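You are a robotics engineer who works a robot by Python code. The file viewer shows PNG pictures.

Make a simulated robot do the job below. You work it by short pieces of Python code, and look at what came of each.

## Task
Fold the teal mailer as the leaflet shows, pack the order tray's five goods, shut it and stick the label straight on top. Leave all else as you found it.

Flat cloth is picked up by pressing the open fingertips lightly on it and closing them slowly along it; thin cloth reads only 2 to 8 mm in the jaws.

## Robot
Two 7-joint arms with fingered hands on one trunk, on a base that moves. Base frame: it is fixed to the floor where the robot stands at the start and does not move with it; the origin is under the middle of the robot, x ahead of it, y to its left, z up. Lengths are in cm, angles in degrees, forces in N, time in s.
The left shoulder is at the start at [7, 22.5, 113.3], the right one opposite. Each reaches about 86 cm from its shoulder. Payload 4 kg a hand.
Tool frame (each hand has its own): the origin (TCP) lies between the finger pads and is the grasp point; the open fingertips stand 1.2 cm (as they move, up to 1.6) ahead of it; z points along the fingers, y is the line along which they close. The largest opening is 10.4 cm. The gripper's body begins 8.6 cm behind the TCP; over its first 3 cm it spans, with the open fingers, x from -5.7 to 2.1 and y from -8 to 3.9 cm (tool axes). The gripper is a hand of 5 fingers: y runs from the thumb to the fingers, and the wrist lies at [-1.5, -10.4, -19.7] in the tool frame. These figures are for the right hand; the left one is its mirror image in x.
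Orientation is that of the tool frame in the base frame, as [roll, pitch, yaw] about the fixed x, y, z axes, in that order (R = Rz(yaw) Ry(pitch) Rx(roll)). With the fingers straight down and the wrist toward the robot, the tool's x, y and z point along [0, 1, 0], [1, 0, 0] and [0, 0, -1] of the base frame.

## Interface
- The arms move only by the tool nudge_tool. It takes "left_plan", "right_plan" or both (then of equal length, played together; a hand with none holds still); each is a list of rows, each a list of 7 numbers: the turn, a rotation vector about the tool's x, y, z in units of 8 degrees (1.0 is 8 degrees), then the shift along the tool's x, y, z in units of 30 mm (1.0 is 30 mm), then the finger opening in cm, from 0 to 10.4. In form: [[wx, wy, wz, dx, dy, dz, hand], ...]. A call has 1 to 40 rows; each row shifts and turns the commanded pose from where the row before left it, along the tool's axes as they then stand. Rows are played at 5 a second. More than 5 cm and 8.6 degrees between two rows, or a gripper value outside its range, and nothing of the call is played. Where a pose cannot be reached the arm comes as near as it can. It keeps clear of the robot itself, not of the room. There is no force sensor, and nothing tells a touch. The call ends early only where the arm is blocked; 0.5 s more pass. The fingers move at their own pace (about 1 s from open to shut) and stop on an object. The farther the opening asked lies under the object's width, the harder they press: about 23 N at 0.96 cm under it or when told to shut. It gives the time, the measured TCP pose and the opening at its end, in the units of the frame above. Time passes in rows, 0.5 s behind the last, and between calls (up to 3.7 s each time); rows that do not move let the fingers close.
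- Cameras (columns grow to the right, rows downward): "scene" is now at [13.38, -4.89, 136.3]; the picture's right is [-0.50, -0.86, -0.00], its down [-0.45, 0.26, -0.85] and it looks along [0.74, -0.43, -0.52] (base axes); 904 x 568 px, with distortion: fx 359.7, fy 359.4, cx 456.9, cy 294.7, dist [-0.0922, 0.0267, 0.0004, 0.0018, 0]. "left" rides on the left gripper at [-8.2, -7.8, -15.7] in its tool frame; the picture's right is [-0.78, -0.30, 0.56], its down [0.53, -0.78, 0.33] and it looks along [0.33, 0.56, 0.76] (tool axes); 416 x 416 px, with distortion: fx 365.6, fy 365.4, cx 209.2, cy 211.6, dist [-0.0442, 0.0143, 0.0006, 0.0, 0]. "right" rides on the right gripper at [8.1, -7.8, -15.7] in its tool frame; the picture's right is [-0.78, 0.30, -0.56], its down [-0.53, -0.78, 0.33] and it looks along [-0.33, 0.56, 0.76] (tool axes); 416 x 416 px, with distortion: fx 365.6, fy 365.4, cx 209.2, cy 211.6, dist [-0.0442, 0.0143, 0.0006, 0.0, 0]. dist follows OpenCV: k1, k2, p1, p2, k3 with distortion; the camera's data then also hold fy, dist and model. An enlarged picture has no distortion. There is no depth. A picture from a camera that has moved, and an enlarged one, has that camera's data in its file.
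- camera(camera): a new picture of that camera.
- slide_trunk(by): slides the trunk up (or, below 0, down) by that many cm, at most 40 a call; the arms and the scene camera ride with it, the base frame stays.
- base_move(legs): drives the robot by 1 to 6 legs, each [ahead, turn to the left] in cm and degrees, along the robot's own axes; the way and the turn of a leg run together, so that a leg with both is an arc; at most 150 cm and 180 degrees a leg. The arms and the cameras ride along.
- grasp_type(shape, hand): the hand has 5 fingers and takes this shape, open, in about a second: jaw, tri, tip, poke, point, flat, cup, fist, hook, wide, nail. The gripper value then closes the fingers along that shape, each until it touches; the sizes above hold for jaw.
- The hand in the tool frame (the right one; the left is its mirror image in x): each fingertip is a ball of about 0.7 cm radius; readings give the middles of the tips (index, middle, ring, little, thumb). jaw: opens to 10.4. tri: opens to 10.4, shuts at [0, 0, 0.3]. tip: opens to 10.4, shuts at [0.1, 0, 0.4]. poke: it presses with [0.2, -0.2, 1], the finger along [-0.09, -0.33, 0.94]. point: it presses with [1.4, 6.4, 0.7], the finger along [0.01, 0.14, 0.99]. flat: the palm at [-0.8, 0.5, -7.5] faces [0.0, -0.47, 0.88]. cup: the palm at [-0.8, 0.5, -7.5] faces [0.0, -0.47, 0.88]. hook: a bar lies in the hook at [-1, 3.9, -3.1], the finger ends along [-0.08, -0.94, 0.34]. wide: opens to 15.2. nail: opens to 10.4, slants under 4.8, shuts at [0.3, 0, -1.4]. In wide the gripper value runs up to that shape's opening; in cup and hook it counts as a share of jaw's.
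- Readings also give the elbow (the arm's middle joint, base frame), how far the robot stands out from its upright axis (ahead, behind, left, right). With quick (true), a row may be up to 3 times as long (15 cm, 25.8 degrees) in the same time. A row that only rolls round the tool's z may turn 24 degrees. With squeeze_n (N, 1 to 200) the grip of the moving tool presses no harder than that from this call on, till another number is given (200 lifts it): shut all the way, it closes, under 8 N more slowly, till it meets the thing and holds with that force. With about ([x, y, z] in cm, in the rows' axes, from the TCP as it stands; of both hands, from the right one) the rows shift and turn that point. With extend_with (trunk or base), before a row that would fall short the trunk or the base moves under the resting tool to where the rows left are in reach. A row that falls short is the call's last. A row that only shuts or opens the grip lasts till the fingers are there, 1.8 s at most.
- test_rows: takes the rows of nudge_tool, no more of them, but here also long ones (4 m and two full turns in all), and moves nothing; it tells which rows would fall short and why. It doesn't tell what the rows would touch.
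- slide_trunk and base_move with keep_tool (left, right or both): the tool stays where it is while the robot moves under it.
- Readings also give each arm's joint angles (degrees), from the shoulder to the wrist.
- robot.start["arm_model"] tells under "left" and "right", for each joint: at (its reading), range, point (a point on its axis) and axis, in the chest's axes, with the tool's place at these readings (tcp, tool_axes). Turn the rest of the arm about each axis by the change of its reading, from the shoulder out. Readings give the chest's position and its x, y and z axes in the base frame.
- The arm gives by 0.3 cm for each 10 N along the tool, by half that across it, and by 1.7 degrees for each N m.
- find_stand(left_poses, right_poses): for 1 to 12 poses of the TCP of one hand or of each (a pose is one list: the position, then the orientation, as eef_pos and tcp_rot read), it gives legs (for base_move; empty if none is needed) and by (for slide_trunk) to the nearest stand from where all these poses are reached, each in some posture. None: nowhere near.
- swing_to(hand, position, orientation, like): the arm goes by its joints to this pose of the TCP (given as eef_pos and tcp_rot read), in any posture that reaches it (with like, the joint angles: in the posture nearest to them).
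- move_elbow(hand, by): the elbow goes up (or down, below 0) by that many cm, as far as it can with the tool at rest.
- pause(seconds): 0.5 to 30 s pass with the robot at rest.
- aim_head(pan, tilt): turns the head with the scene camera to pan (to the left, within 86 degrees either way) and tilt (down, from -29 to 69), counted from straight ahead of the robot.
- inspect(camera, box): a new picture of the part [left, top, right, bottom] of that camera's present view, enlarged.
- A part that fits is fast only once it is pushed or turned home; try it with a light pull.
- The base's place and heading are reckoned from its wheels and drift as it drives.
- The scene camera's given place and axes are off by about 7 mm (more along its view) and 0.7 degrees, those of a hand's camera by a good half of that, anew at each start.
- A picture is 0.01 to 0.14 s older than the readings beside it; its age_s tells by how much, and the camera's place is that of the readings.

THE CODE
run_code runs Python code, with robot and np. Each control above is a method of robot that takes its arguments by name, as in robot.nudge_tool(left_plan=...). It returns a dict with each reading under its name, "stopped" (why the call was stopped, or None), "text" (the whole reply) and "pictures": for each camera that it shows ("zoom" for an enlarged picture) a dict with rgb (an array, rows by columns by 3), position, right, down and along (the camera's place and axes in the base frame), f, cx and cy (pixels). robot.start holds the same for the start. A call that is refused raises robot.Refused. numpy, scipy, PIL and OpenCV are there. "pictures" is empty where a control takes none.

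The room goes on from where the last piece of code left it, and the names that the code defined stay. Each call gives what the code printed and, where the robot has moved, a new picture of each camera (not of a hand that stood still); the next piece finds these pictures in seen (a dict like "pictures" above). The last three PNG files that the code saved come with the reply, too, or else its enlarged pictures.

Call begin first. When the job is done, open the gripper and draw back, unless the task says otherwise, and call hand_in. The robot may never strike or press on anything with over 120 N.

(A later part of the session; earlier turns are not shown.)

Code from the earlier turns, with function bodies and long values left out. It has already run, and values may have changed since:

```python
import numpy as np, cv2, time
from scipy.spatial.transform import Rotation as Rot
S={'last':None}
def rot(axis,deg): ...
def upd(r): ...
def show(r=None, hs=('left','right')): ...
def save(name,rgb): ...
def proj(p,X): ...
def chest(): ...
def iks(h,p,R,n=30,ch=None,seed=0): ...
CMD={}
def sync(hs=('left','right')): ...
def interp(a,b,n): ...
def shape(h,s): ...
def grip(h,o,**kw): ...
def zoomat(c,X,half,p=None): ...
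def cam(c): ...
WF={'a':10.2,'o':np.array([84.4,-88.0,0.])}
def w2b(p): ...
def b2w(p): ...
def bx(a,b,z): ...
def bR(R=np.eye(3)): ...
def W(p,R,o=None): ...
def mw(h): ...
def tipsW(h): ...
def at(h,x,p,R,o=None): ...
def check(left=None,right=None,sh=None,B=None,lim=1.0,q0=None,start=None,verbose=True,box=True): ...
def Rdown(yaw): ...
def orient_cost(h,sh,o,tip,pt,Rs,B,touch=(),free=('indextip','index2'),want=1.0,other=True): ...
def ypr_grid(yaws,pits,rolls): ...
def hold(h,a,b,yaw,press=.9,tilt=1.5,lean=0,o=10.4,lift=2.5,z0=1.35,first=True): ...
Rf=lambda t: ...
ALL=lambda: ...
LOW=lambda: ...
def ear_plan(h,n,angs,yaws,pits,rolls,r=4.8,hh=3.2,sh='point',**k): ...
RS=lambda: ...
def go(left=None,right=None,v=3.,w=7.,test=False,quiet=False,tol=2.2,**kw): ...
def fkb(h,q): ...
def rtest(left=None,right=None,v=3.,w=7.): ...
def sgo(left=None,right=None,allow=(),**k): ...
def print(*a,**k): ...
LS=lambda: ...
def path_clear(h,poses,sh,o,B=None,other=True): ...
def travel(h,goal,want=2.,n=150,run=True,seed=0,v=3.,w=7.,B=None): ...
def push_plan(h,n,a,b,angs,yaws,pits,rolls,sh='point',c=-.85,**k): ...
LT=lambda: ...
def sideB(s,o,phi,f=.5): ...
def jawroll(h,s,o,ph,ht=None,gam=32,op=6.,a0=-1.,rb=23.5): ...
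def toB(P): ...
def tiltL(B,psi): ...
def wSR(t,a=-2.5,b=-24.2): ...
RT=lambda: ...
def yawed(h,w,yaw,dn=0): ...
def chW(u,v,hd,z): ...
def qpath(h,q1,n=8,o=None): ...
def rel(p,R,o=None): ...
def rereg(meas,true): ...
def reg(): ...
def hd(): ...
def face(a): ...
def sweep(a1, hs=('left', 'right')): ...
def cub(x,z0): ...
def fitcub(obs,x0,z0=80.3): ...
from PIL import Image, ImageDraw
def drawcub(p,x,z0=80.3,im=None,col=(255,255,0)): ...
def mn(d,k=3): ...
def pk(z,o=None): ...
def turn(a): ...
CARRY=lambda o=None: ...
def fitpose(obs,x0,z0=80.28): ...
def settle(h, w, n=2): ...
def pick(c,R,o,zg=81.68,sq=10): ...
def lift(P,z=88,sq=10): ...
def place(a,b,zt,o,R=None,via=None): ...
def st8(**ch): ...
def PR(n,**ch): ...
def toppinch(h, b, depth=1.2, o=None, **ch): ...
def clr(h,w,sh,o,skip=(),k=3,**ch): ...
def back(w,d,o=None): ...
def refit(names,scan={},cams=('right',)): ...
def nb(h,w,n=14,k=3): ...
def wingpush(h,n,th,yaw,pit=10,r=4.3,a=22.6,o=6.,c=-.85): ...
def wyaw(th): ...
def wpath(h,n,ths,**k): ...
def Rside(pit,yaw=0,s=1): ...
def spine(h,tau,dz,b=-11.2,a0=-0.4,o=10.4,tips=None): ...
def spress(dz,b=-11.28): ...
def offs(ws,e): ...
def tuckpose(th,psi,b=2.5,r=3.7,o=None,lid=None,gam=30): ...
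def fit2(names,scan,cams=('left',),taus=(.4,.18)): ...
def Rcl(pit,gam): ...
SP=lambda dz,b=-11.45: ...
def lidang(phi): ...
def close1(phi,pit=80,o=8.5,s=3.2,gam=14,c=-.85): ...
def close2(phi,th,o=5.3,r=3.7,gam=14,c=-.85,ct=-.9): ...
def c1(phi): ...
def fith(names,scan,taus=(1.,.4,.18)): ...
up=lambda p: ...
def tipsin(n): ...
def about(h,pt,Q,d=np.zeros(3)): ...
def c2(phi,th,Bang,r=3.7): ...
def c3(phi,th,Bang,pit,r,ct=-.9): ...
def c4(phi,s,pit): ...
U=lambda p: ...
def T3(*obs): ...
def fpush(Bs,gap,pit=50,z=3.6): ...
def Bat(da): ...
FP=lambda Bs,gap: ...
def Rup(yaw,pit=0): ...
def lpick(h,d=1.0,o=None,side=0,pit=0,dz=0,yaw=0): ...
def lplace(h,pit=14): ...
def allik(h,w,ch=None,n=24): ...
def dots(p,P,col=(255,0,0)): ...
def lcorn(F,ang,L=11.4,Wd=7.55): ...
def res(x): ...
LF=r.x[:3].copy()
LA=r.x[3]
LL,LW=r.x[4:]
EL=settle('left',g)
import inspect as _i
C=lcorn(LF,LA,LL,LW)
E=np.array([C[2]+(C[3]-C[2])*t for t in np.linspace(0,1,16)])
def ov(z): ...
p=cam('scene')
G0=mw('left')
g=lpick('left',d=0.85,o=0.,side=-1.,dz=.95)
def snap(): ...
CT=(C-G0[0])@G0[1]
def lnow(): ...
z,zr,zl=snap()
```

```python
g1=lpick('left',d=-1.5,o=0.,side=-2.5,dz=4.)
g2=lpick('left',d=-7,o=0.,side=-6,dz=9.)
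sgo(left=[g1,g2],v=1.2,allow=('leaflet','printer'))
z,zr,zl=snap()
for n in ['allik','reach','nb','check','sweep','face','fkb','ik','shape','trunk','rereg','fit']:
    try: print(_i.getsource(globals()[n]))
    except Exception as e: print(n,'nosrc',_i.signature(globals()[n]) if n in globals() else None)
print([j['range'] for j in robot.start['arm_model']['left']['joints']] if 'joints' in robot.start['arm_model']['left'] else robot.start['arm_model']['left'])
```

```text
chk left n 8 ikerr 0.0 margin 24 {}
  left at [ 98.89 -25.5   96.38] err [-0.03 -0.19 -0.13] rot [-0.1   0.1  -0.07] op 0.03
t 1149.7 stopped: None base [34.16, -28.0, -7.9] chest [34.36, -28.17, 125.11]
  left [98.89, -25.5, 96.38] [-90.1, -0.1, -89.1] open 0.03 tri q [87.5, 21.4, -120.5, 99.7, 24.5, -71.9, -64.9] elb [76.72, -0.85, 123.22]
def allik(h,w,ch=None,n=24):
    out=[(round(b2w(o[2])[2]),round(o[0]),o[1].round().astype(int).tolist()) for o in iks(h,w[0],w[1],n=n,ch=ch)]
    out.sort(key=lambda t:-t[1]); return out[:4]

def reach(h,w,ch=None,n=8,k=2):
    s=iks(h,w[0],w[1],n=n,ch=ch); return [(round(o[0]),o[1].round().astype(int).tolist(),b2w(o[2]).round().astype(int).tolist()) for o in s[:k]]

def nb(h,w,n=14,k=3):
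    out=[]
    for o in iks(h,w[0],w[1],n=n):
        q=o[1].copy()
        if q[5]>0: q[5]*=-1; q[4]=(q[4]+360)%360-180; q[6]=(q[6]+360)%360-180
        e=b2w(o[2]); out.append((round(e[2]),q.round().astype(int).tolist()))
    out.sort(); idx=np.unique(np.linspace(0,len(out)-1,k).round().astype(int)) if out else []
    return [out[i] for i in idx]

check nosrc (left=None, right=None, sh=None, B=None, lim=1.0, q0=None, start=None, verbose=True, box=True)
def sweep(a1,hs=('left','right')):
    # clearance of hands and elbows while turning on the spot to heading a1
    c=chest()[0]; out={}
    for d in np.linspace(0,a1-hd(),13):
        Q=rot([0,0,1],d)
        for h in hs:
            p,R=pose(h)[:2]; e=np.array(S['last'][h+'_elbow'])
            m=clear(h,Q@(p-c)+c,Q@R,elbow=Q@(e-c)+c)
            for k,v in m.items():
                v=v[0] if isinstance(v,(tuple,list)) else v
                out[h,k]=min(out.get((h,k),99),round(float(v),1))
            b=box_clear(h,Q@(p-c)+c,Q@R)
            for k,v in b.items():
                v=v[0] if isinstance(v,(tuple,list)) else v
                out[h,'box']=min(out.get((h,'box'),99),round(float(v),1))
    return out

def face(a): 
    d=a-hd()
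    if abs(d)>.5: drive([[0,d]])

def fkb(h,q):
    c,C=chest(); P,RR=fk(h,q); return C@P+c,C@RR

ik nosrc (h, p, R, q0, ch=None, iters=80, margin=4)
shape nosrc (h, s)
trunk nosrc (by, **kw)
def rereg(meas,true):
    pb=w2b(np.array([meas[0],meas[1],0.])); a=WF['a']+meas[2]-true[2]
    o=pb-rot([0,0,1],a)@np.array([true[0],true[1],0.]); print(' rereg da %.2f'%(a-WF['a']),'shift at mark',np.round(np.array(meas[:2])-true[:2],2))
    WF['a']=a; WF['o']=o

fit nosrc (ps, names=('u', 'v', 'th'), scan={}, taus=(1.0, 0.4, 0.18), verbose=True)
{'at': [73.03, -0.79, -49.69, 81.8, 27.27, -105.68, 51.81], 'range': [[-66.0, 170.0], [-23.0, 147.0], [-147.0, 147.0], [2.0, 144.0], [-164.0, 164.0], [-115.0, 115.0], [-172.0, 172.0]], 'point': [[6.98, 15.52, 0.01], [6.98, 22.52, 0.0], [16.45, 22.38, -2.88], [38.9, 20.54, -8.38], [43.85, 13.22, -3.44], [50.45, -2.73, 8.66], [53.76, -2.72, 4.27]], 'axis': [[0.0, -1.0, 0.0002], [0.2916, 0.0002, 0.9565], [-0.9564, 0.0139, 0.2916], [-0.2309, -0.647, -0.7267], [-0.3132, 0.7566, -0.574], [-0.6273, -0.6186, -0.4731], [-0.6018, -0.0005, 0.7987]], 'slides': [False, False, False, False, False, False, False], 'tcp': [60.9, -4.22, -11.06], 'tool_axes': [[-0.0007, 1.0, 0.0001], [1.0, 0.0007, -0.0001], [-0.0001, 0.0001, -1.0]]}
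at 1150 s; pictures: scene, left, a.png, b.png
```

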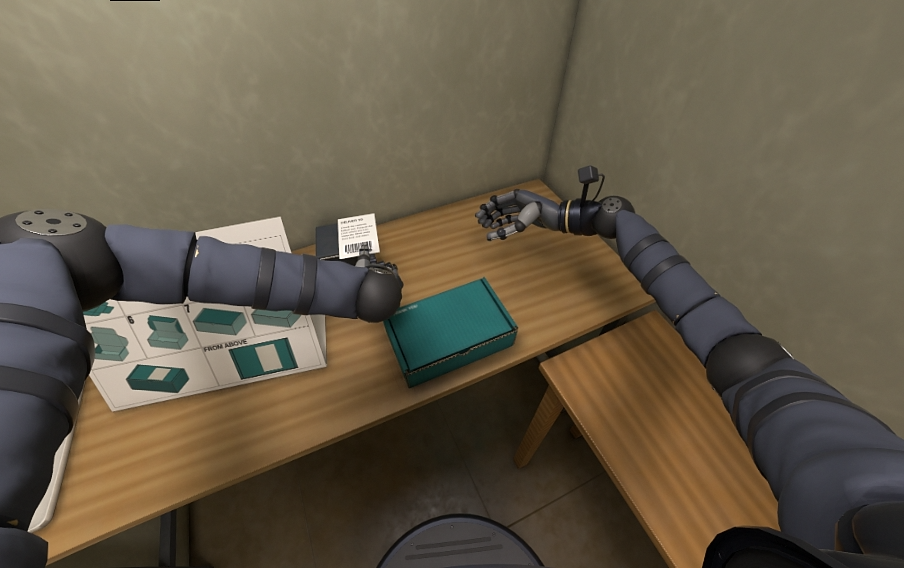

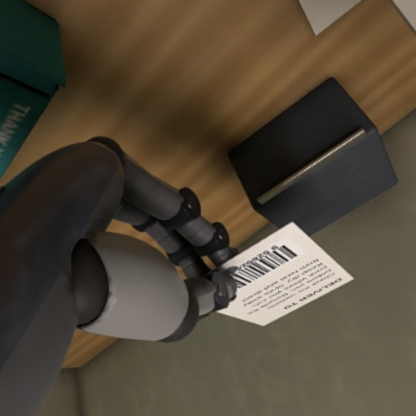

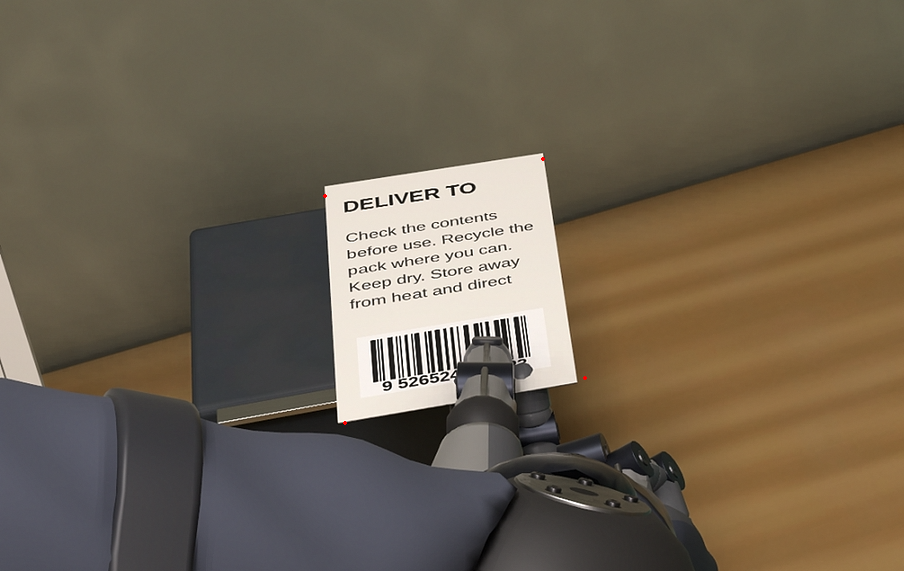

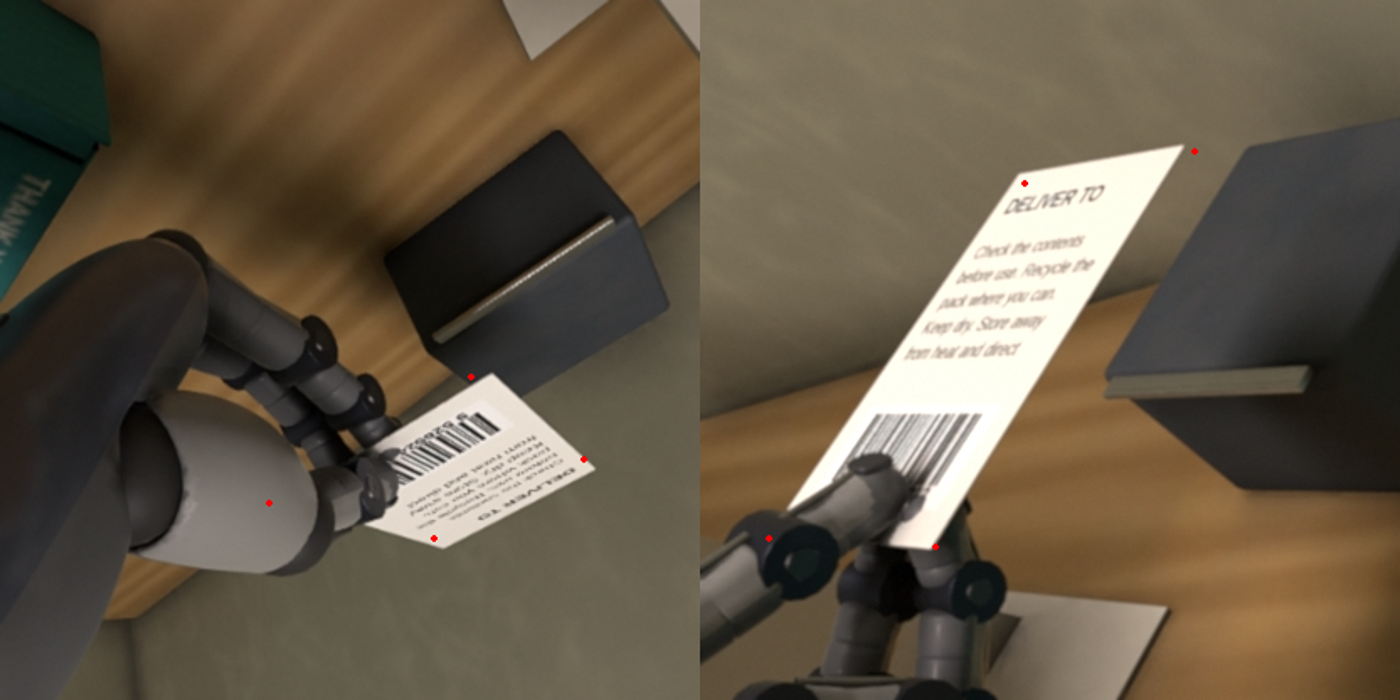

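```python
from scipy.optimize import least_squares
from scipy.ndimage import map_coordinates, gaussian_filter
LOC=np.array([[LL/2,LW/2,0],[LL/2,-LW/2,0],[-LL/2,-LW/2,0],[-LL/2,LW/2,0]])
def lpose(Cc):
    c=Cc.mean(0); x=(Cc[0]+Cc[1]-Cc[2]-Cc[3]); x/=np.linalg.norm(x); y=Cc[0]+Cc[3]-Cc[1]-Cc[2]; y-=x*(x@y); y/=np.linalg.norm(y); return c,np.c_[x,y,np.cross(x,y)]
def lfit(ps,Cc,rad=(18,8,4),verbose=True,flat=None):
    c,R=lpose(Cc); ts=np.linspace(.04,.96,24)
    E=np.array([LOC[i]+(LOC[(i+1)%4]-LOC[i])*t for i in range(4) for t in ts]); D=np.array([(LOC[(i+1)%4]-LOC[i])*.01 for i in range(4) for t in ts])
    gs=[gaussian_filter(p['rgb'].astype(float)[...,0],.8) for p in ps]
    for r in rad:
        obs=[]
        for p,g in zip(ps,gs):
            a=proj(p,w2b(c+E@R.T)); b=proj(p,w2b(c+(E+D)@R.T)); cc=proj(p,w2b(c[None]))[0]
            t=(b-a); t/=np.linalg.norm(t,axis=1)[:,None]; n=np.c_[t[:,1],-t[:,0]]; n*=np.sign(((a-cc)*n).sum(1))[:,None]
            s=np.arange(-r-3,r+3.01,.25); X=a[:,None]+n[:,None]*s[None,:,None]
            V=map_coordinates(g,[X[...,1],X[...,0]],order=1,mode='nearest'); top=np.percentile(V,92)
            ins=np.array([V[:,k-12:k-5].min(1) for k in range(12,len(s)-12)]).T; out=np.array([V[:,k+5:k+12].max(1) for k in range(12,len(s)-12)]).T
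            gr=V[:,10:-14]-V[:,14:-10]; sc=np.where((ins>.8*top)&(ins-out>35),gr,0)
            k=sc.argmax(1); ok=sc.max(1)>6
            H,Wd=g.shape; ok&=(a[:,0]>3)&(a[:,0]<Wd-3)&(a[:,1]>3)&(a[:,1]<H-3)
            obs.append((p,np.where(ok)[0],(a+n*s[12+k][:,None])[ok],n[ok]))
        def res(x):
            R2=R@Rot.from_rotvec(x[3:]).as_matrix(); out=[]
            for p,i,q,n in obs:
                dist=np.linalg.norm(w2b(c)-p['position'])
                out.append(((proj(p,w2b(c+x[:3]+E[i]@R2.T))-q)*n).sum(1)*dist/p['f'])
            if flat is not None: 
                Cn=c+x[:3]+LOC@R2.T; out.append(np.array([flat(k) for k in Cn])*3)
            return np.concatenate(out)
        o=least_squares(res,np.zeros(6),loss='soft_l1',f_scale=.03); c=c+o.x[:3]; R=R@Rot.from_rotvec(o.x[3:]).as_matrix()
    if verbose: print(' label fit n',[np.bincount(b[1]//24,minlength=4).tolist() for b in obs],'rms %.3f'%np.sqrt(np.median(o.fun**2)),'c',c.round(2),'rpy',Rot.from_matrix(R).as_euler('xyz',degrees=True).round(1))
    return c+LOC@R.T
G=mw('left')
for ps in ([z,zr],[z],[z,zl],[z,zr,zl]):
    Cf=lfit(ps,lnow()); print(((Cf-G[0])@G[1]).round(2).tolist())
Cf=lfit([z,zr],lnow()); CT=(Cf-G[0])@G[1]
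print(Rot.from_matrix(G[1]@Rup(0).T).as_euler('xyz',degrees=True))
save('a.png',dots(z,Cf)); save('b.png',np.array(Image.fromarray(np.hstack([dots(zl,Cf),dots(zr,Cf)])).resize((1400,700))))
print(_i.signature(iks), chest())
```

```text
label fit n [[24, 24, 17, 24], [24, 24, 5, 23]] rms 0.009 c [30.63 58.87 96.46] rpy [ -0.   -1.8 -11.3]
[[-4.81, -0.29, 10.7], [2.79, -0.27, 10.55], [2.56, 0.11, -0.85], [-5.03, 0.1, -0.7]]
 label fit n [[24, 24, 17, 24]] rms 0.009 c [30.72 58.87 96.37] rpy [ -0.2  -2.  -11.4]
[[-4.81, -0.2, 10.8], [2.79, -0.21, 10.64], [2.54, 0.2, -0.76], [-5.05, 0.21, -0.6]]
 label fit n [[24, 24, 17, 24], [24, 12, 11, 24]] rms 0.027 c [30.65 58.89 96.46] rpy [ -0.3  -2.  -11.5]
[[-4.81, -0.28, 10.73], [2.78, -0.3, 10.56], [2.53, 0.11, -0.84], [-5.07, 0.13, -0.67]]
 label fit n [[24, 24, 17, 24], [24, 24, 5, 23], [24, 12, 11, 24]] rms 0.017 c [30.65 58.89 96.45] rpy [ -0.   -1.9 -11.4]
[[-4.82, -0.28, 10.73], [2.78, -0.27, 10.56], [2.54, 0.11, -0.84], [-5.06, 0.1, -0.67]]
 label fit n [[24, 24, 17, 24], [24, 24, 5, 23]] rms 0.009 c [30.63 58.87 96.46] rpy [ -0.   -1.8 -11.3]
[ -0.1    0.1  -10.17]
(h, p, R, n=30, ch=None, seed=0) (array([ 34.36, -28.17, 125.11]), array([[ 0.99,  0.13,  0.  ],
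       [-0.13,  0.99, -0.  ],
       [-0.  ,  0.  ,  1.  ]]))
at 1150 s; pictures: a.png, b.png
```

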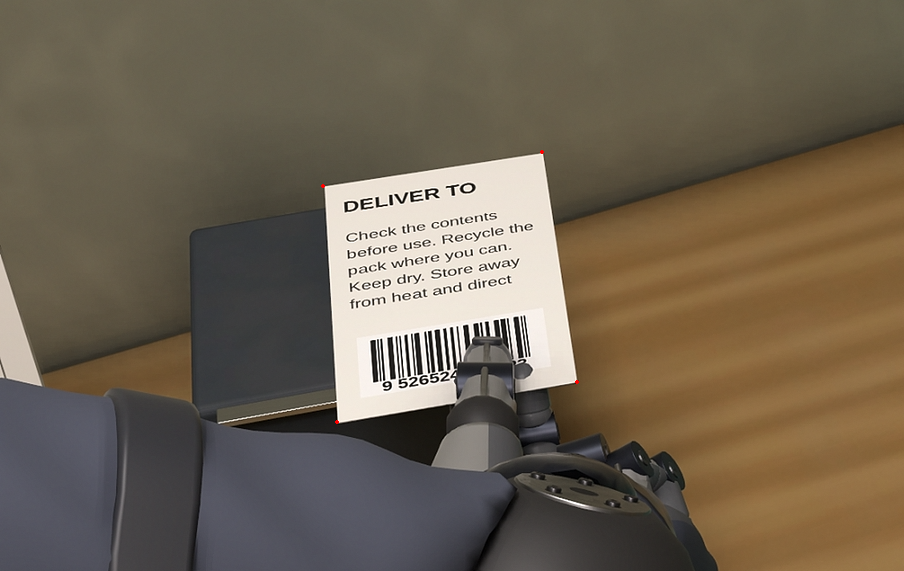

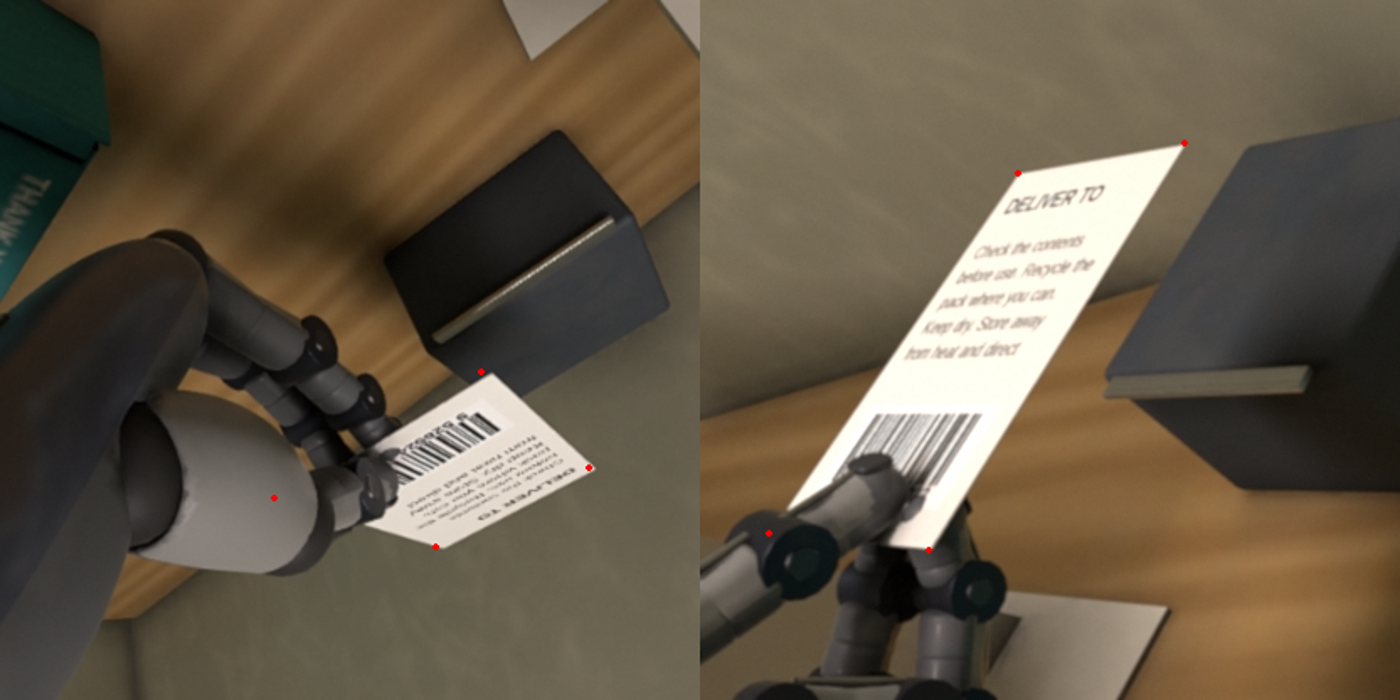

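```python
def lhand(a=5.78,b=-1.94,z=6.9,pit=15,yaw=0,o=None,roll=0):
    c,Rl=lpose(CT)  # label in tool
    Rw=bR(rot([0,0,1],yaw)@rot([0,1,0],pit)@rot([1,0,0],roll)); cwd=bx(a,b,z)-Rw[:,0]*LL/2
    R=Rw@Rl.T; return W(cwd-R@c,R,o)
for pit in (12,14,16,18,20,24):
    g=lhand(pit=pit); print(pit,toB(b2w(g[0])).round(2),clr('left',g,'tri',0.,k=3),clr('left',g,'tri',.6,k=2))
def chat(u,v,h,z=125):
    c=w2b(np.array([u,v,z])); return c,rot([0,0,1],h+WF['a'])
gl=lhand(pit=17)
gr=at('right',(0,0,.3),bx(5.,-1.94,8.),bR(Rdown(90)))
for u,v,h,zz in ((-38.2,68.1,-19,125),(-38.2,68.1,-30,125),(-38.2,68.1,-10,125),(-45,70.4,-19,125),(-45,70.4,-19,118),(-50,72.2,-25,120),(-45,64,-19,120),(-45,70.4,-30,125)):
    ch=chat(u,v,h,zz); print((u,v,h,zz),'L',allik('left',gl,ch)[:3],'\n     R',allik('right',gr,ch)[:2])
```

```text
12 [-4.58 -3.16  9.18] [(-0.6, 'F', 'middle1'), (0.3, 'lid', 'middle1'), (0.3, 'tuck', 'middle1')] [(-0.6, 'F', 'middle1'), (0.1, 'lid', 'middle1')]
14 [-4.5  -3.16  9.54] [(-0.2, 'F', 'middle1'), (0.7, 'lid', 'middle1'), (0.7, 'tuck', 'middle1')] [(-0.4, 'F', 'middle1'), (0.5, 'lid', 'middle1')]
16 [-4.4  -3.16  9.9 ] [(0.2, 'F', 'middle1'), (1.1, 'lid', 'middle1'), (1.1, 'tuck', 'middle1')] [(0.1, 'F', 'middle1'), (0.9, 'lid', 'middle1')]
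18 [-4.29 -3.16 10.25] [(0.7, 'F', 'middle1'), (1.5, 'lid', 'middle1'), (1.5, 'tuck', 'middle1')] [(0.5, 'F', 'middle1'), (1.4, 'lid', 'middle1')]
20 [-4.16 -3.16 10.6 ] [(1.1, 'F', 'middle1'), (1.9, 'lid', 'middle1'), (1.9, 'tuck', 'middle1')] [(1.0, 'F', 'middle1'), (1.8, 'lid', 'middle1')]
24 [-3.88 -3.16 11.28] [(2.0, 'F', 'middle1'), (2.8, 'lid', 'middle1'), (2.8, 'tuck', 'middle1')] [(1.9, 'F', 'middle1'), (2.7, 'lid', 'middle1')]
(-38.2, 68.1, -19, 125) L [(110, 16, [62, -6, -96, 85, 31, -99, -68]), (108, 10, [58, -6, -92, 85, -154, 101, 108]), (98, 10, [30, -13, -62, 85, -14, -105, -103])] 
     R [(113, 38, [66, 15, -75, 53, 103, -74, -80]), (110, 35, [61, 13, -61, 53, 91, -80, -79])]
(-38.2, 68.1, -30, 125) L [(125, 18, [91, -5, -126, 95, -117, 79, 141]), (95, 10, [18, -11, -45, 95, -29, -105, -113]), (106, 8, [55, 6, -86, 95, -156, 107, 112])] 
     R [(113, 13, [67, -10, -61, 25, 89, -83, -93]), (113, 12, [67, -11, -58, 24, 85, -84, -93])]
(-38.2, 68.1, -10, 125) L [(105, 7, [49, -16, -84, 77, 13, -100, -86]), (107, 7, [56, -15, -92, 77, -157, 98, 101]), (112, 6, [66, -17, -101, 77, 36, -93, -70])] 
     R [(110, 40, [58, 29, -63, 67, 96, -75, -73]), (110, 39, [58, 29, -62, 67, 95, -76, -73])]
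(-45, 70.4, -19, 125) L [(110, 15, [61, -8, -89, 71, 28, -92, -80]), (105, 14, [49, -9, -73, 71, 10, -96, -92]), (104, 13, [49, -10, -72, 71, 9, -96, -93])] 
     R []
(-45, 70.4, -19, 118) L [(108, 17, [72, -6, -90, 78, 38, -97, -77]), (99, 9, [51, -11, -65, 78, 8, -106, -98]), (98, 9, [50, -11, -64, 78, 7, -106, -99])] 
     R []
(-50, 72.2, -25, 120) L [(107, 21, [66, -1, -81, 71, 30, -94, -85]), (104, 18, [60, -3, -72, 71, 21, -97, -91]), (102, 16, [54, -5, -63, 71, 11, -99, -98])] 
     R []
(-45, 64, -19, 120) L [(124, 17, [100, -6, -126, 92, -113, 71, 127]), (105, 13, [63, 4, -84, 92, 29, -102, -80]), (102, 10, [56, 3, -77, 92, 21, -105, -86])] 
     R [(113, 13, [75, -9, -55, 15, 88, -84, -92]), (112, 13, [74, -9, -53, 15, 86, -84, -92])]
(-45, 70.4, -30, 125) L [(124, 21, [91, -2, -126, 83, -116, 73, 129]), (106, 15, [55, 6, -78, 83, 21, -100, -80]), (105, 14, [53, 5, -76, 83, 18, -101, -82])] 
     R []
at 1150 s; pictures: none, as the robot has not moved
```

```python
gh=lhand(z=10.,pit=17)
cur=CMD['left']
mid=interp(cur,gh[:2],2)[0]; mid=(mid[0]+[0,0,1.5],mid[1],None)
print(nb('left',mid,n=20,k=5)); print(nb('left',gh,n=20,k=5)); print(nb('left',cur,n=20,k=6))
check(left=[mid,gh]); rtest(left=[mid,gh])
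```

```text
[(95, [17, -15, -35, 99, -34, -90, -138]), (96, [15, -19, -32, 99, -38, -88, -142]), (97, [29, -2, -50, 99, -18, -99, -122]), (102, [43, 7, -66, 99, -1, -102, -104]), (126, [93, 4, -121, 99, 47, -80, -55])]
[(98, [24, -19, -53, 87, -25, -106, -114]), (98, [24, -19, -53, 87, -25, -106, -114]), (98, [24, -19, -53, 87, -25, -106, -114]), (107, [56, -7, -85, 87, 22, -107, -77]), (128, [98, -19, -126, 87, 71, -73, -47])]
[(94, [16, -7, -21, 100, -26, -71, -151]), (95, [13, -18, -12, 100, -31, -65, -163]), (96, [24, 7, -35, 100, -18, -77, -136]), (103, [42, 23, -62, 100, -2, -81, -110]), (103, [44, 23, -64, 100, -1, -81, -108]), (121, [84, 23, -115, 100, 23, -74, -69])]
 chk left n 13 ikerr 0.0 margin 14 {}
at 1150 s; pictures: scene
```

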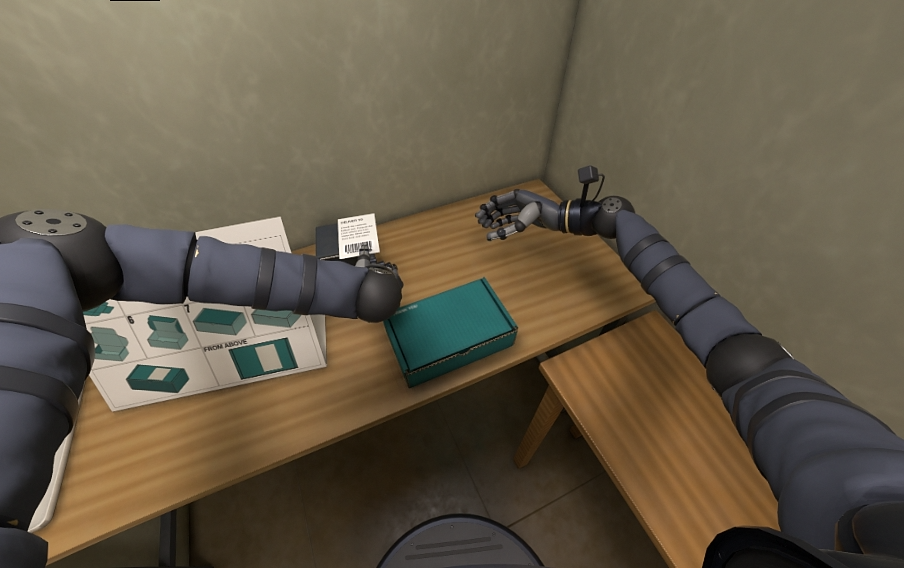

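```python
sgo(left=[mid,gh],v=1.6,w=3)
z,zr,zl=None,None,None
show()
p=cam('scene'); Cc=lnow(); z=zoomat('scene',w2b(np.r_[Cc,ALL()]),15,p); save('a.png',dots(z,Cc))
```

```text
chk left n 13 ikerr 0.0 margin 14 {}
  left at [ 82.36 -42.76  93.24] err [-0.08 -0.38  0.07] rot [-0.2   0.05 -0.2 ] op 0.03
t 1153.4 stopped: None base [34.16, -28.0, -7.9] chest [34.38, -28.16, 125.06]
  left [82.36, -42.76, 93.24] [-109.0, 0.1, -78.2] open 0.03 tri q [68.5, -7.2, -96.8, 86.7, 38.1, -100.0, -65.7] elb [73.1, -16.88, 112.85]
  right [97.59, -49.02, 99.16] [179.4, -67.8, 93.4] open 4.18 jaw q [44.1, 31.5, -37.5, 64.7, 111.7, -50.2, 3.6] elb [57.01, -70.32, 105.48]
at 1153 s; pictures: scene, left, a.png
```

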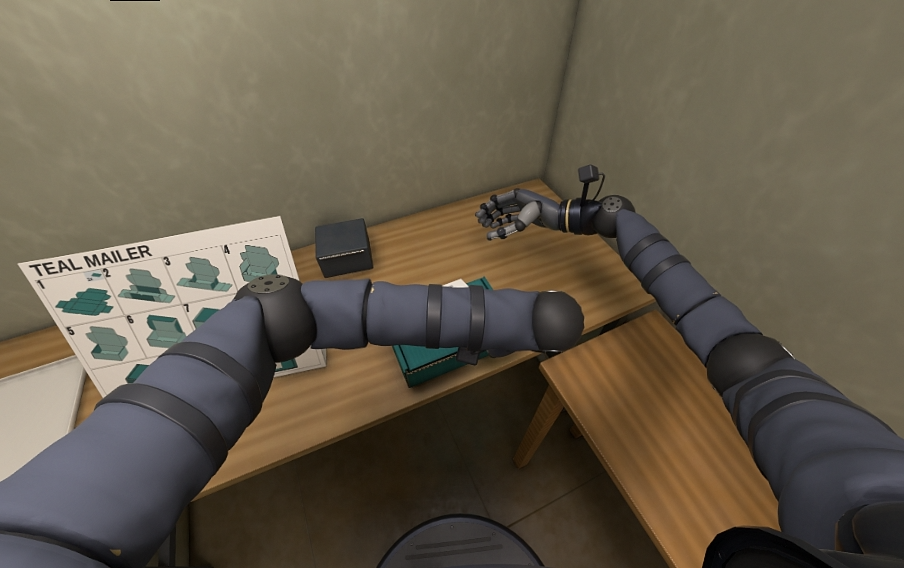

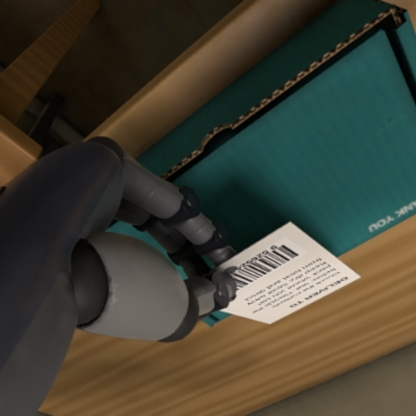

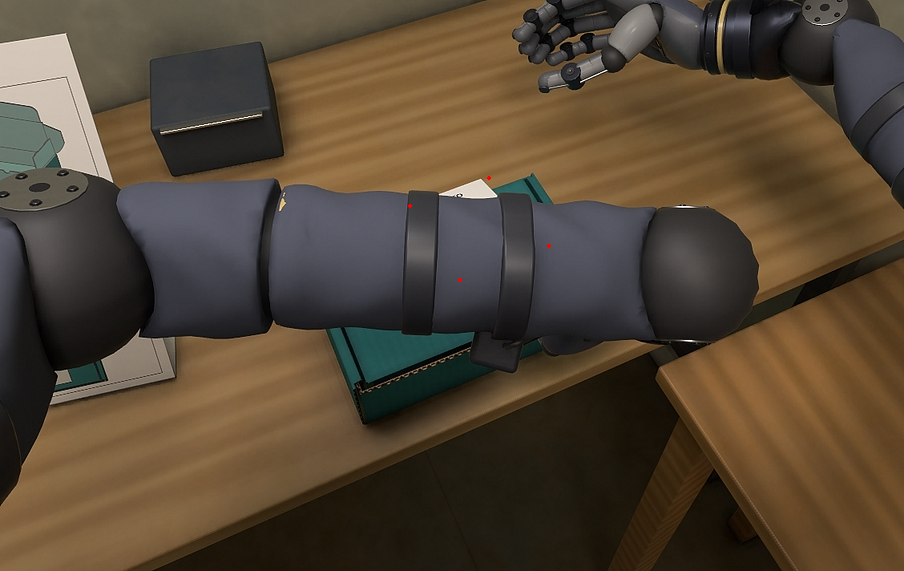

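```python
print(nb('left',CMD['left'],n=40,k=9))
upd(robot.move_elbow(hand='left',by=-9)); sync(hs=('left',)); show(hs=('left',))
p=cam('scene'); Cc=lnow(); z=zoomat('scene',w2b(np.r_[Cc,ALL()]),15,p); save('a.png',dots(z,Cc))
```

```text
[(98, [24, -19, -53, 87, -25, -106, -114]), (98, [24, -19, -53, 87, -25, -106, -114]), (98, [24, -19, -53, 87, -25, -106, -114]), (98, [24, -19, -53, 87, -25, -106, -114]), (98, [26, -18, -55, 87, -22, -107, -112]), (100, [38, -12, -66, 87, -4, -110, -98]), (107, [57, -7, -86, 87, 24, -106, -76]), (116, [75, -8, -103, 87, 46, -96, -61]), (128, [98, -19, -126, 87, 71, -73, -47])]
t 1154.4 stopped: None base [34.16, -28.0, -7.9] chest [34.26, -28.31, 125.03]
  left [82.39, -42.6, 93.17] [-109.3, 0.1, -78.2] open 0.03 tri q [47.8, -8.4, -76.2, 86.7, 11.0, -109.0, -86.1] elb [67.58, -16.63, 103.58]
at 1154 s; pictures: scene, a.png
```

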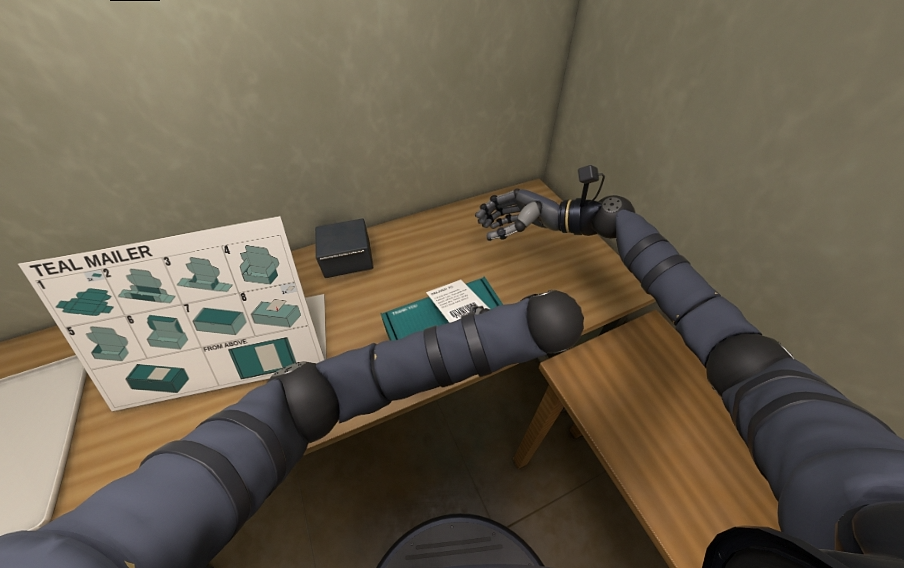

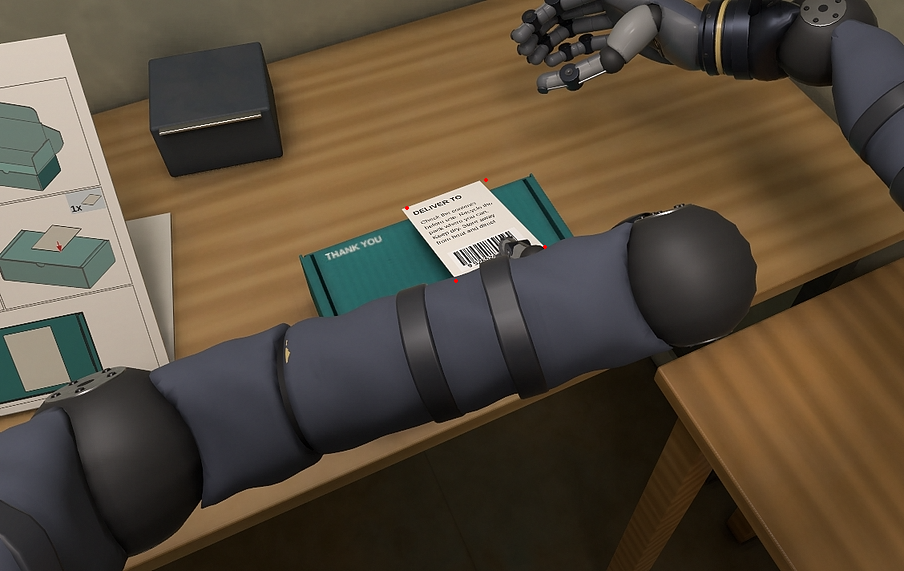

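```python
shape('right','tip'); grip('right',3.6)
print(S['last']['right_fingertips'] if 'right_fingertips' in S['last'] else [k for k in S['last']])
show(hs=('right',))
gr=at('right',(0,0,.3),bx(6.5,-1.94,16.),bR(Rdown(90)),3.6)
print(nb('right',gr,n=24,k=5), allik('right',gr)); print(clr('right',gr,'tip',3.6))
wp=travel('right',gr,run=False); check(right=wp); print(rtest(right=wp))
print([b2w(w[0]).round(1) for w in wp])
```

```text
right tip open 9.73 tips [[0.04, 5.81, 0.2], [-0.86, -0.17, -4.27], [-2.46, -0.71, -5.23], [-3.65, -0.79, -5.71], [0.01, -5.86, 0.22]]
right open 3.38 tips [[0.14, 2.02, 0.21], [-0.87, -0.48, -4.78], [-2.48, -0.78, -5.64], [-3.67, -0.88, -6.14], [0.02, -2.27, 0.23]]
[[0.14, 2.02, 0.21], [-0.87, -0.48, -4.78], [-2.48, -0.78, -5.64], [-3.67, -0.88, -6.14], [0.02, -2.27, 0.23]]
t 1156.8 stopped: None base [34.16, -28.0, -7.9] chest [34.29, -28.3, 125.03]
  right [97.6, -49.01, 99.16] [179.4, -67.8, 93.4] open 3.38 tip q [44.1, 31.4, -37.4, 64.6, 111.8, -50.2, 3.5] elb [57.01, -70.32, 105.48]
[(108, [55, -6, -11, 54, 45, -108, -83]), (112, [64, 10, -50, 54, 85, -91, -74]), (112, [65, 11, -51, 54, 86, -90, -74]), (114, [68, 13, -60, 54, 94, -86, -74]), (129, [100, 8, -136, 54, 170, -61, -97])] [(115, 33, [71, 14, -67, 54, 100, -82, -75]), (114, 29, [68, 13, -60, 54, 94, -86, -74]), (113, 27, [66, 12, -56, 54, 90, -88, -74]), (112, 25, [65, 11, -51, 54, 86, -90, -74])]
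[(8.3, 'B', 'indextip'), (8.3, 'lid', 'indextip'), (10.0, 'wR', 'thumbtip')]
 travel right cost 0.2 lack 0.0 goal clr [8.3 9.  9.  0.8 9. ]
 chk right n 18 ikerr 0.0 margin 28 {'other': (1.3, 'forearm/wrist', 17)}
True
[array([20., 36., 99.]), array([16.8, 43.8, 98. ]), array([17. , 46.4, 96.3]), array([17. , 46.4, 96.3])]
at 1157 s; pictures: scene, right
```

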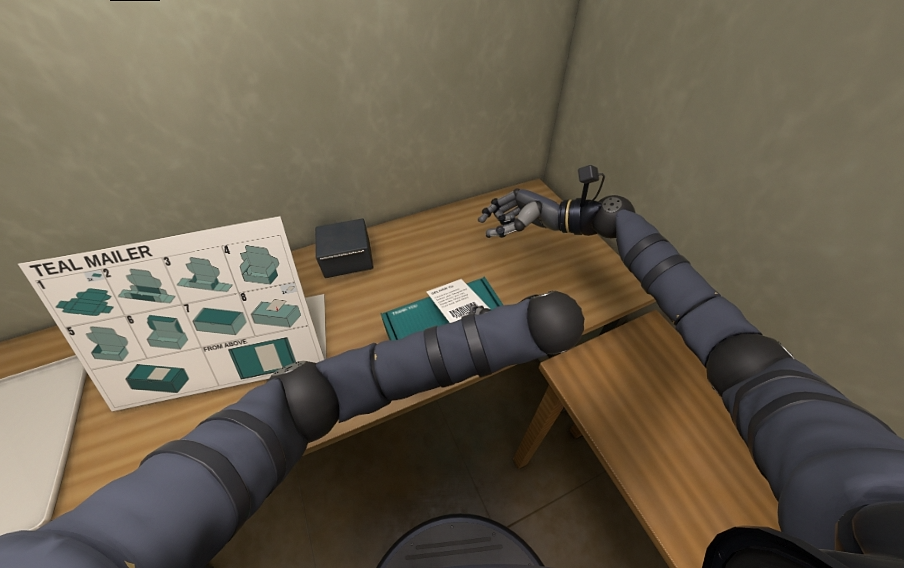

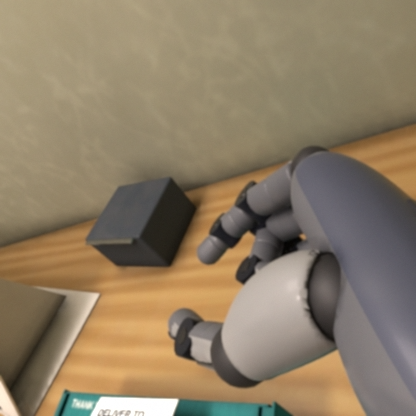

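```python
def sd(P,a,b): t=np.clip((P-a)@(b-a)/((b-a)@(b-a)),0,1); return np.linalg.norm(P-a-t*(b-a))
def wristL(g): return g[0]+g[1]@np.array([1.5,-10.4,-19.7])
gl=lhand(pit=17); WLs=[wristL(gl),wristL(CMD['left']),wristL((gl[0]+w2b(np.array([-6,0,0.]))-w2b(np.zeros(3)),gl[1]))]
print([b2w(w).round(1) for w in WLs])
def rpress(a=5.25,b=-1.94,z=8.,lean=0,yaw=0,o=None): return at('right',(.08,-.12,.22),bx(a,b,z),bR(rot([0,0,1],yaw)@rot([0,1,0],lean)@Rdown(90)),o)
c0,C0=chest(); SR=c0+C0@np.array([7,-22.5,0])
for lean in (-20,-10,0,10):
  for zz in (8,14):
    g=rpress(z=zz,lean=lean); wr=g[0]+g[1]@np.array([-1.5,-10.4,-19.7]); cm=g[0]+g[1]@np.array([8.1,-7.8,-15.7])
    out=[]
    for o in iks('right',g[0],g[1],n=30):
        if o[1][5]<0: out.append((round(b2w(o[2])[2]),round(b2w(o[2])[1]),round(o[0]),round(min(min(sd(w,o[2],wr),sd(w,SR,o[2])) for w in WLs),1)))
    print(lean,zz,b2w(wr).round(),b2w(cm).round(),sorted(set(out)))
```

```text
[array([ -9. ,  43.4, 106.3]), array([ -9. ,  43.3, 109.5]), array([-15. ,  43.4, 106.3])]
-20 8 [ 10.  36. 107.] [  3.  39. 100.] [(99, 39, 22, np.float64(6.8)), (100, 34, 32, np.float64(9.3)), (100, 35, 29, np.float64(8.7)), (100, 35, 30, np.float64(8.9)), (100, 47, 7, np.float64(4.1)), (101, 32, 35, np.float64(10.1)), (105, 27, 44, np.float64(12.5)), (107, 26, 46, np.float64(13.4)), (110, 24, 49, np.float64(14.1)), (117, 23, 49, np.float64(15.4))]
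-20 14 [ 10.  36. 113.] [  3.  39. 106.] [(101, 36, 21, np.float64(7.6)), (101, 45, 8, np.float64(2.0)), (102, 33, 25, np.float64(9.2)), (104, 29, 34, np.float64(11.6)), (104, 29, 34, np.float64(11.7)), (105, 29, 35, np.float64(11.8)), (106, 27, 39, np.float64(12.7)), (110, 24, 49, np.float64(14.4)), (111, 24, 50, np.float64(14.6)), (116, 22, 53, np.float64(16.2)), (123, 22, 40, np.float64(17.6))]
-10 8 [ 14.  36. 108.] [  5.  39. 102.] [(102, 36, 23, np.float64(7.7)), (102, 37, 22, np.float64(7.3)), (102, 37, 22, np.float64(7.4)), (102, 45, 9, np.float64(3.1)), (104, 33, 29, np.float64(9.9)), (104, 33, 30, np.float64(10.0)), (108, 28, 41, np.float64(13.0)), (109, 27, 42, np.float64(13.5)), (114, 25, 45, np.float64(15.0))]
-10 14 [ 14.  36. 114.] [  5.  39. 108.] [(103, 41, 8, np.float64(3.4)), (104, 34, 19, np.float64(8.7)), (104, 35, 18, np.float64(8.2)), (106, 31, 25, np.float64(10.9)), (107, 29, 30, np.float64(12.1)), (107, 29, 30, np.float64(12.2)), (111, 26, 39, np.float64(14.2)), (111, 26, 39, np.float64(14.3)), (115, 25, 46, np.float64(15.9)), (122, 24, 37, np.float64(18.3))]
0 8 [ 17.  36. 108.] [  8.  39. 104.] [(105, 37, 18, np.float64(5.6)), (105, 42, 11, np.float64(1.5)), (106, 35, 22, np.float64(7.7)), (106, 46, 5, np.float64(1.3)), (107, 33, 26, np.float64(9.2)), (107, 33, 27, np.float64(9.6)), (109, 31, 33, np.float64(11.4)), (110, 31, 35, np.float64(11.8)), (113, 29, 37, np.float64(13.2))]
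0 14 [ 17.  36. 114.] [  8.  39. 110.] [(106, 40, 7, np.float64(3.7)), (107, 35, 15, np.float64(8.2)), (110, 31, 24, np.float64(11.4)), (110, 31, 25, np.float64(11.6)), (110, 31, 25, np.float64(11.8)), (112, 29, 29, np.float64(13.0)), (112, 29, 30, np.float64(13.3)), (114, 28, 35, np.float64(14.4))]
10 8 [ 21.  36. 107.] [ 11.  39. 105.] [(110, 41, 13, np.float64(2.5)), (111, 36, 22, np.float64(7.0)), (111, 37, 22, np.float64(7.0)), (111, 38, 19, np.float64(5.8)), (111, 44, 6, np.float64(1.5)), (112, 36, 22, np.float64(7.2)), (113, 35, 25, np.float64(8.4))]
10 14 [ 21.  36. 113.] [ 11.  39. 111.] [(110, 39, 7, np.float64(4.5)), (112, 35, 15, np.float64(8.3)), (113, 33, 20, np.float64(10.4)), (113, 33, 20, np.float64(10.5)), (113, 33, 20, np.float64(10.6)), (114, 33, 21, np.float64(10.8))]
at 1157 s; pictures: none, as the robot has not moved
```

```python
upd(robot.move_elbow(hand='right',by=12)); sync(hs=('right',)); show(hs=('right',))
gr=rpress(a=6.5,z=15.5,lean=-12,o=3.6)
wp=travel('right',gr,run=False); res=check(right=wp); print(rtest(right=wp))
```

```text
t 1158.5 stopped: None base [34.16, -28.0, -7.9] chest [34.41, -28.22, 125.25]
  right [97.63, -48.83, 99.13] [179.4, -67.8, 93.3] open 3.45 tip q [64.2, 41.1, -81.6, 64.3, 158.8, -35.8, -17.8] elb [59.07, -74.76, 113.76]
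 travel right cost 0.2 lack -0.1 goal clr [7.7 9.  9.  2.1 9. ]
 chk right n 18 ikerr 0.0 margin 5 {}
True
at 1158 s; pictures: scene
```

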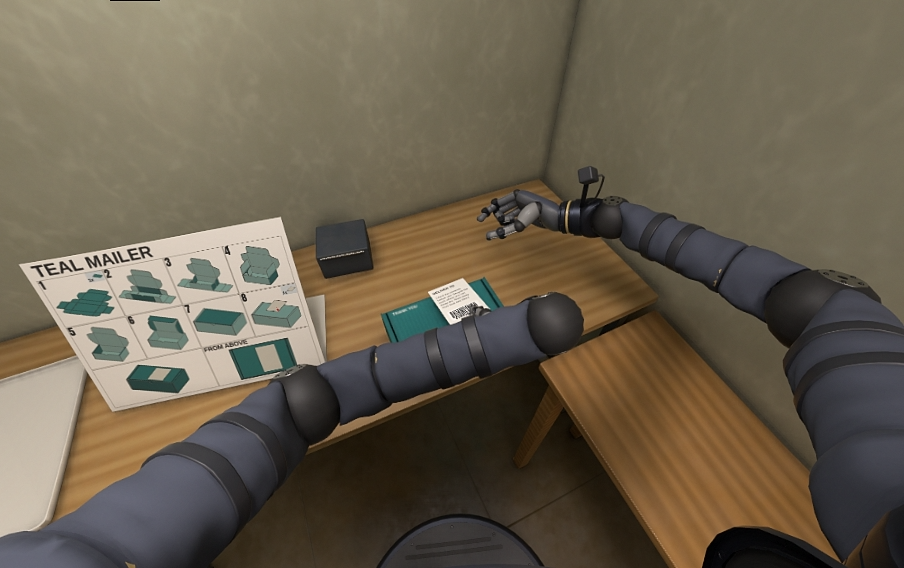

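```python
go(right=wp,v=2.,w=5.); show()
def lmeas(cams=('scene','right'),upd_=True):
    global CT
    Cc=lnow(); ps=[zoomat(c,w2b(Cc),20 if c=='scene' else 30) for c in cams]
    Cf=lfit(ps,Cc); G=mw('left'); print(' in tool',((Cf-G[0])@G[1]).round(2).tolist()); print(' in box',np.array([toB(k) for k in Cf]).round(2).tolist())
    if upd_: CT=(Cf-G[0])@G[1]
    save('a.png',dots(ps[0],Cf)); 
    if len(ps)>1: save('b.png',np.array(Image.fromarray(dots(ps[1],Cf)).resize((800,800))))
    return ps
ps=lmeas(upd_=False)
```

```text
right at [ 92.91 -39.05  95.7 ] err [ 0.04 -0.04 -0.03] rot [0.38 0.07 0.39] op 3.45
t 1163.8 stopped: None base [34.16, -28.0, -7.9] chest [34.27, -28.27, 125.03]
  left [82.44, -42.52, 93.29] [-108.8, 0.1, -78.2] open 0.03 tri q [47.4, -8.4, -75.9, 86.8, 10.1, -109.1, -86.6] elb [67.26, -16.94, 103.43]
  right [92.91, -39.05, 95.7] [179.6, 12.0, -168.8] open 3.45 tip q [74.4, 23.8, -80.7, 69.0, 107.8, -63.6, -77.0] elb [66.59, -67.04, 117.15]
 label fit n [[6, 19, 0, 24], [5, 11, 8, 24]] rms 0.014 c [11.02 46.26 91.61] rpy [-1.7 15.7  0.5]
 in tool [[-4.88, -0.17, 10.87], [2.72, -0.4, 10.82], [2.67, 0.22, -0.57], [-4.93, 0.45, -0.53]]
 in box [[5.89, 1.75, 9.95], [6.04, -5.85, 10.17], [-4.94, -5.98, 13.26], [-5.09, 1.62, 13.04]]
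at 1164 s; pictures: scene, right, a.png, b.png
```

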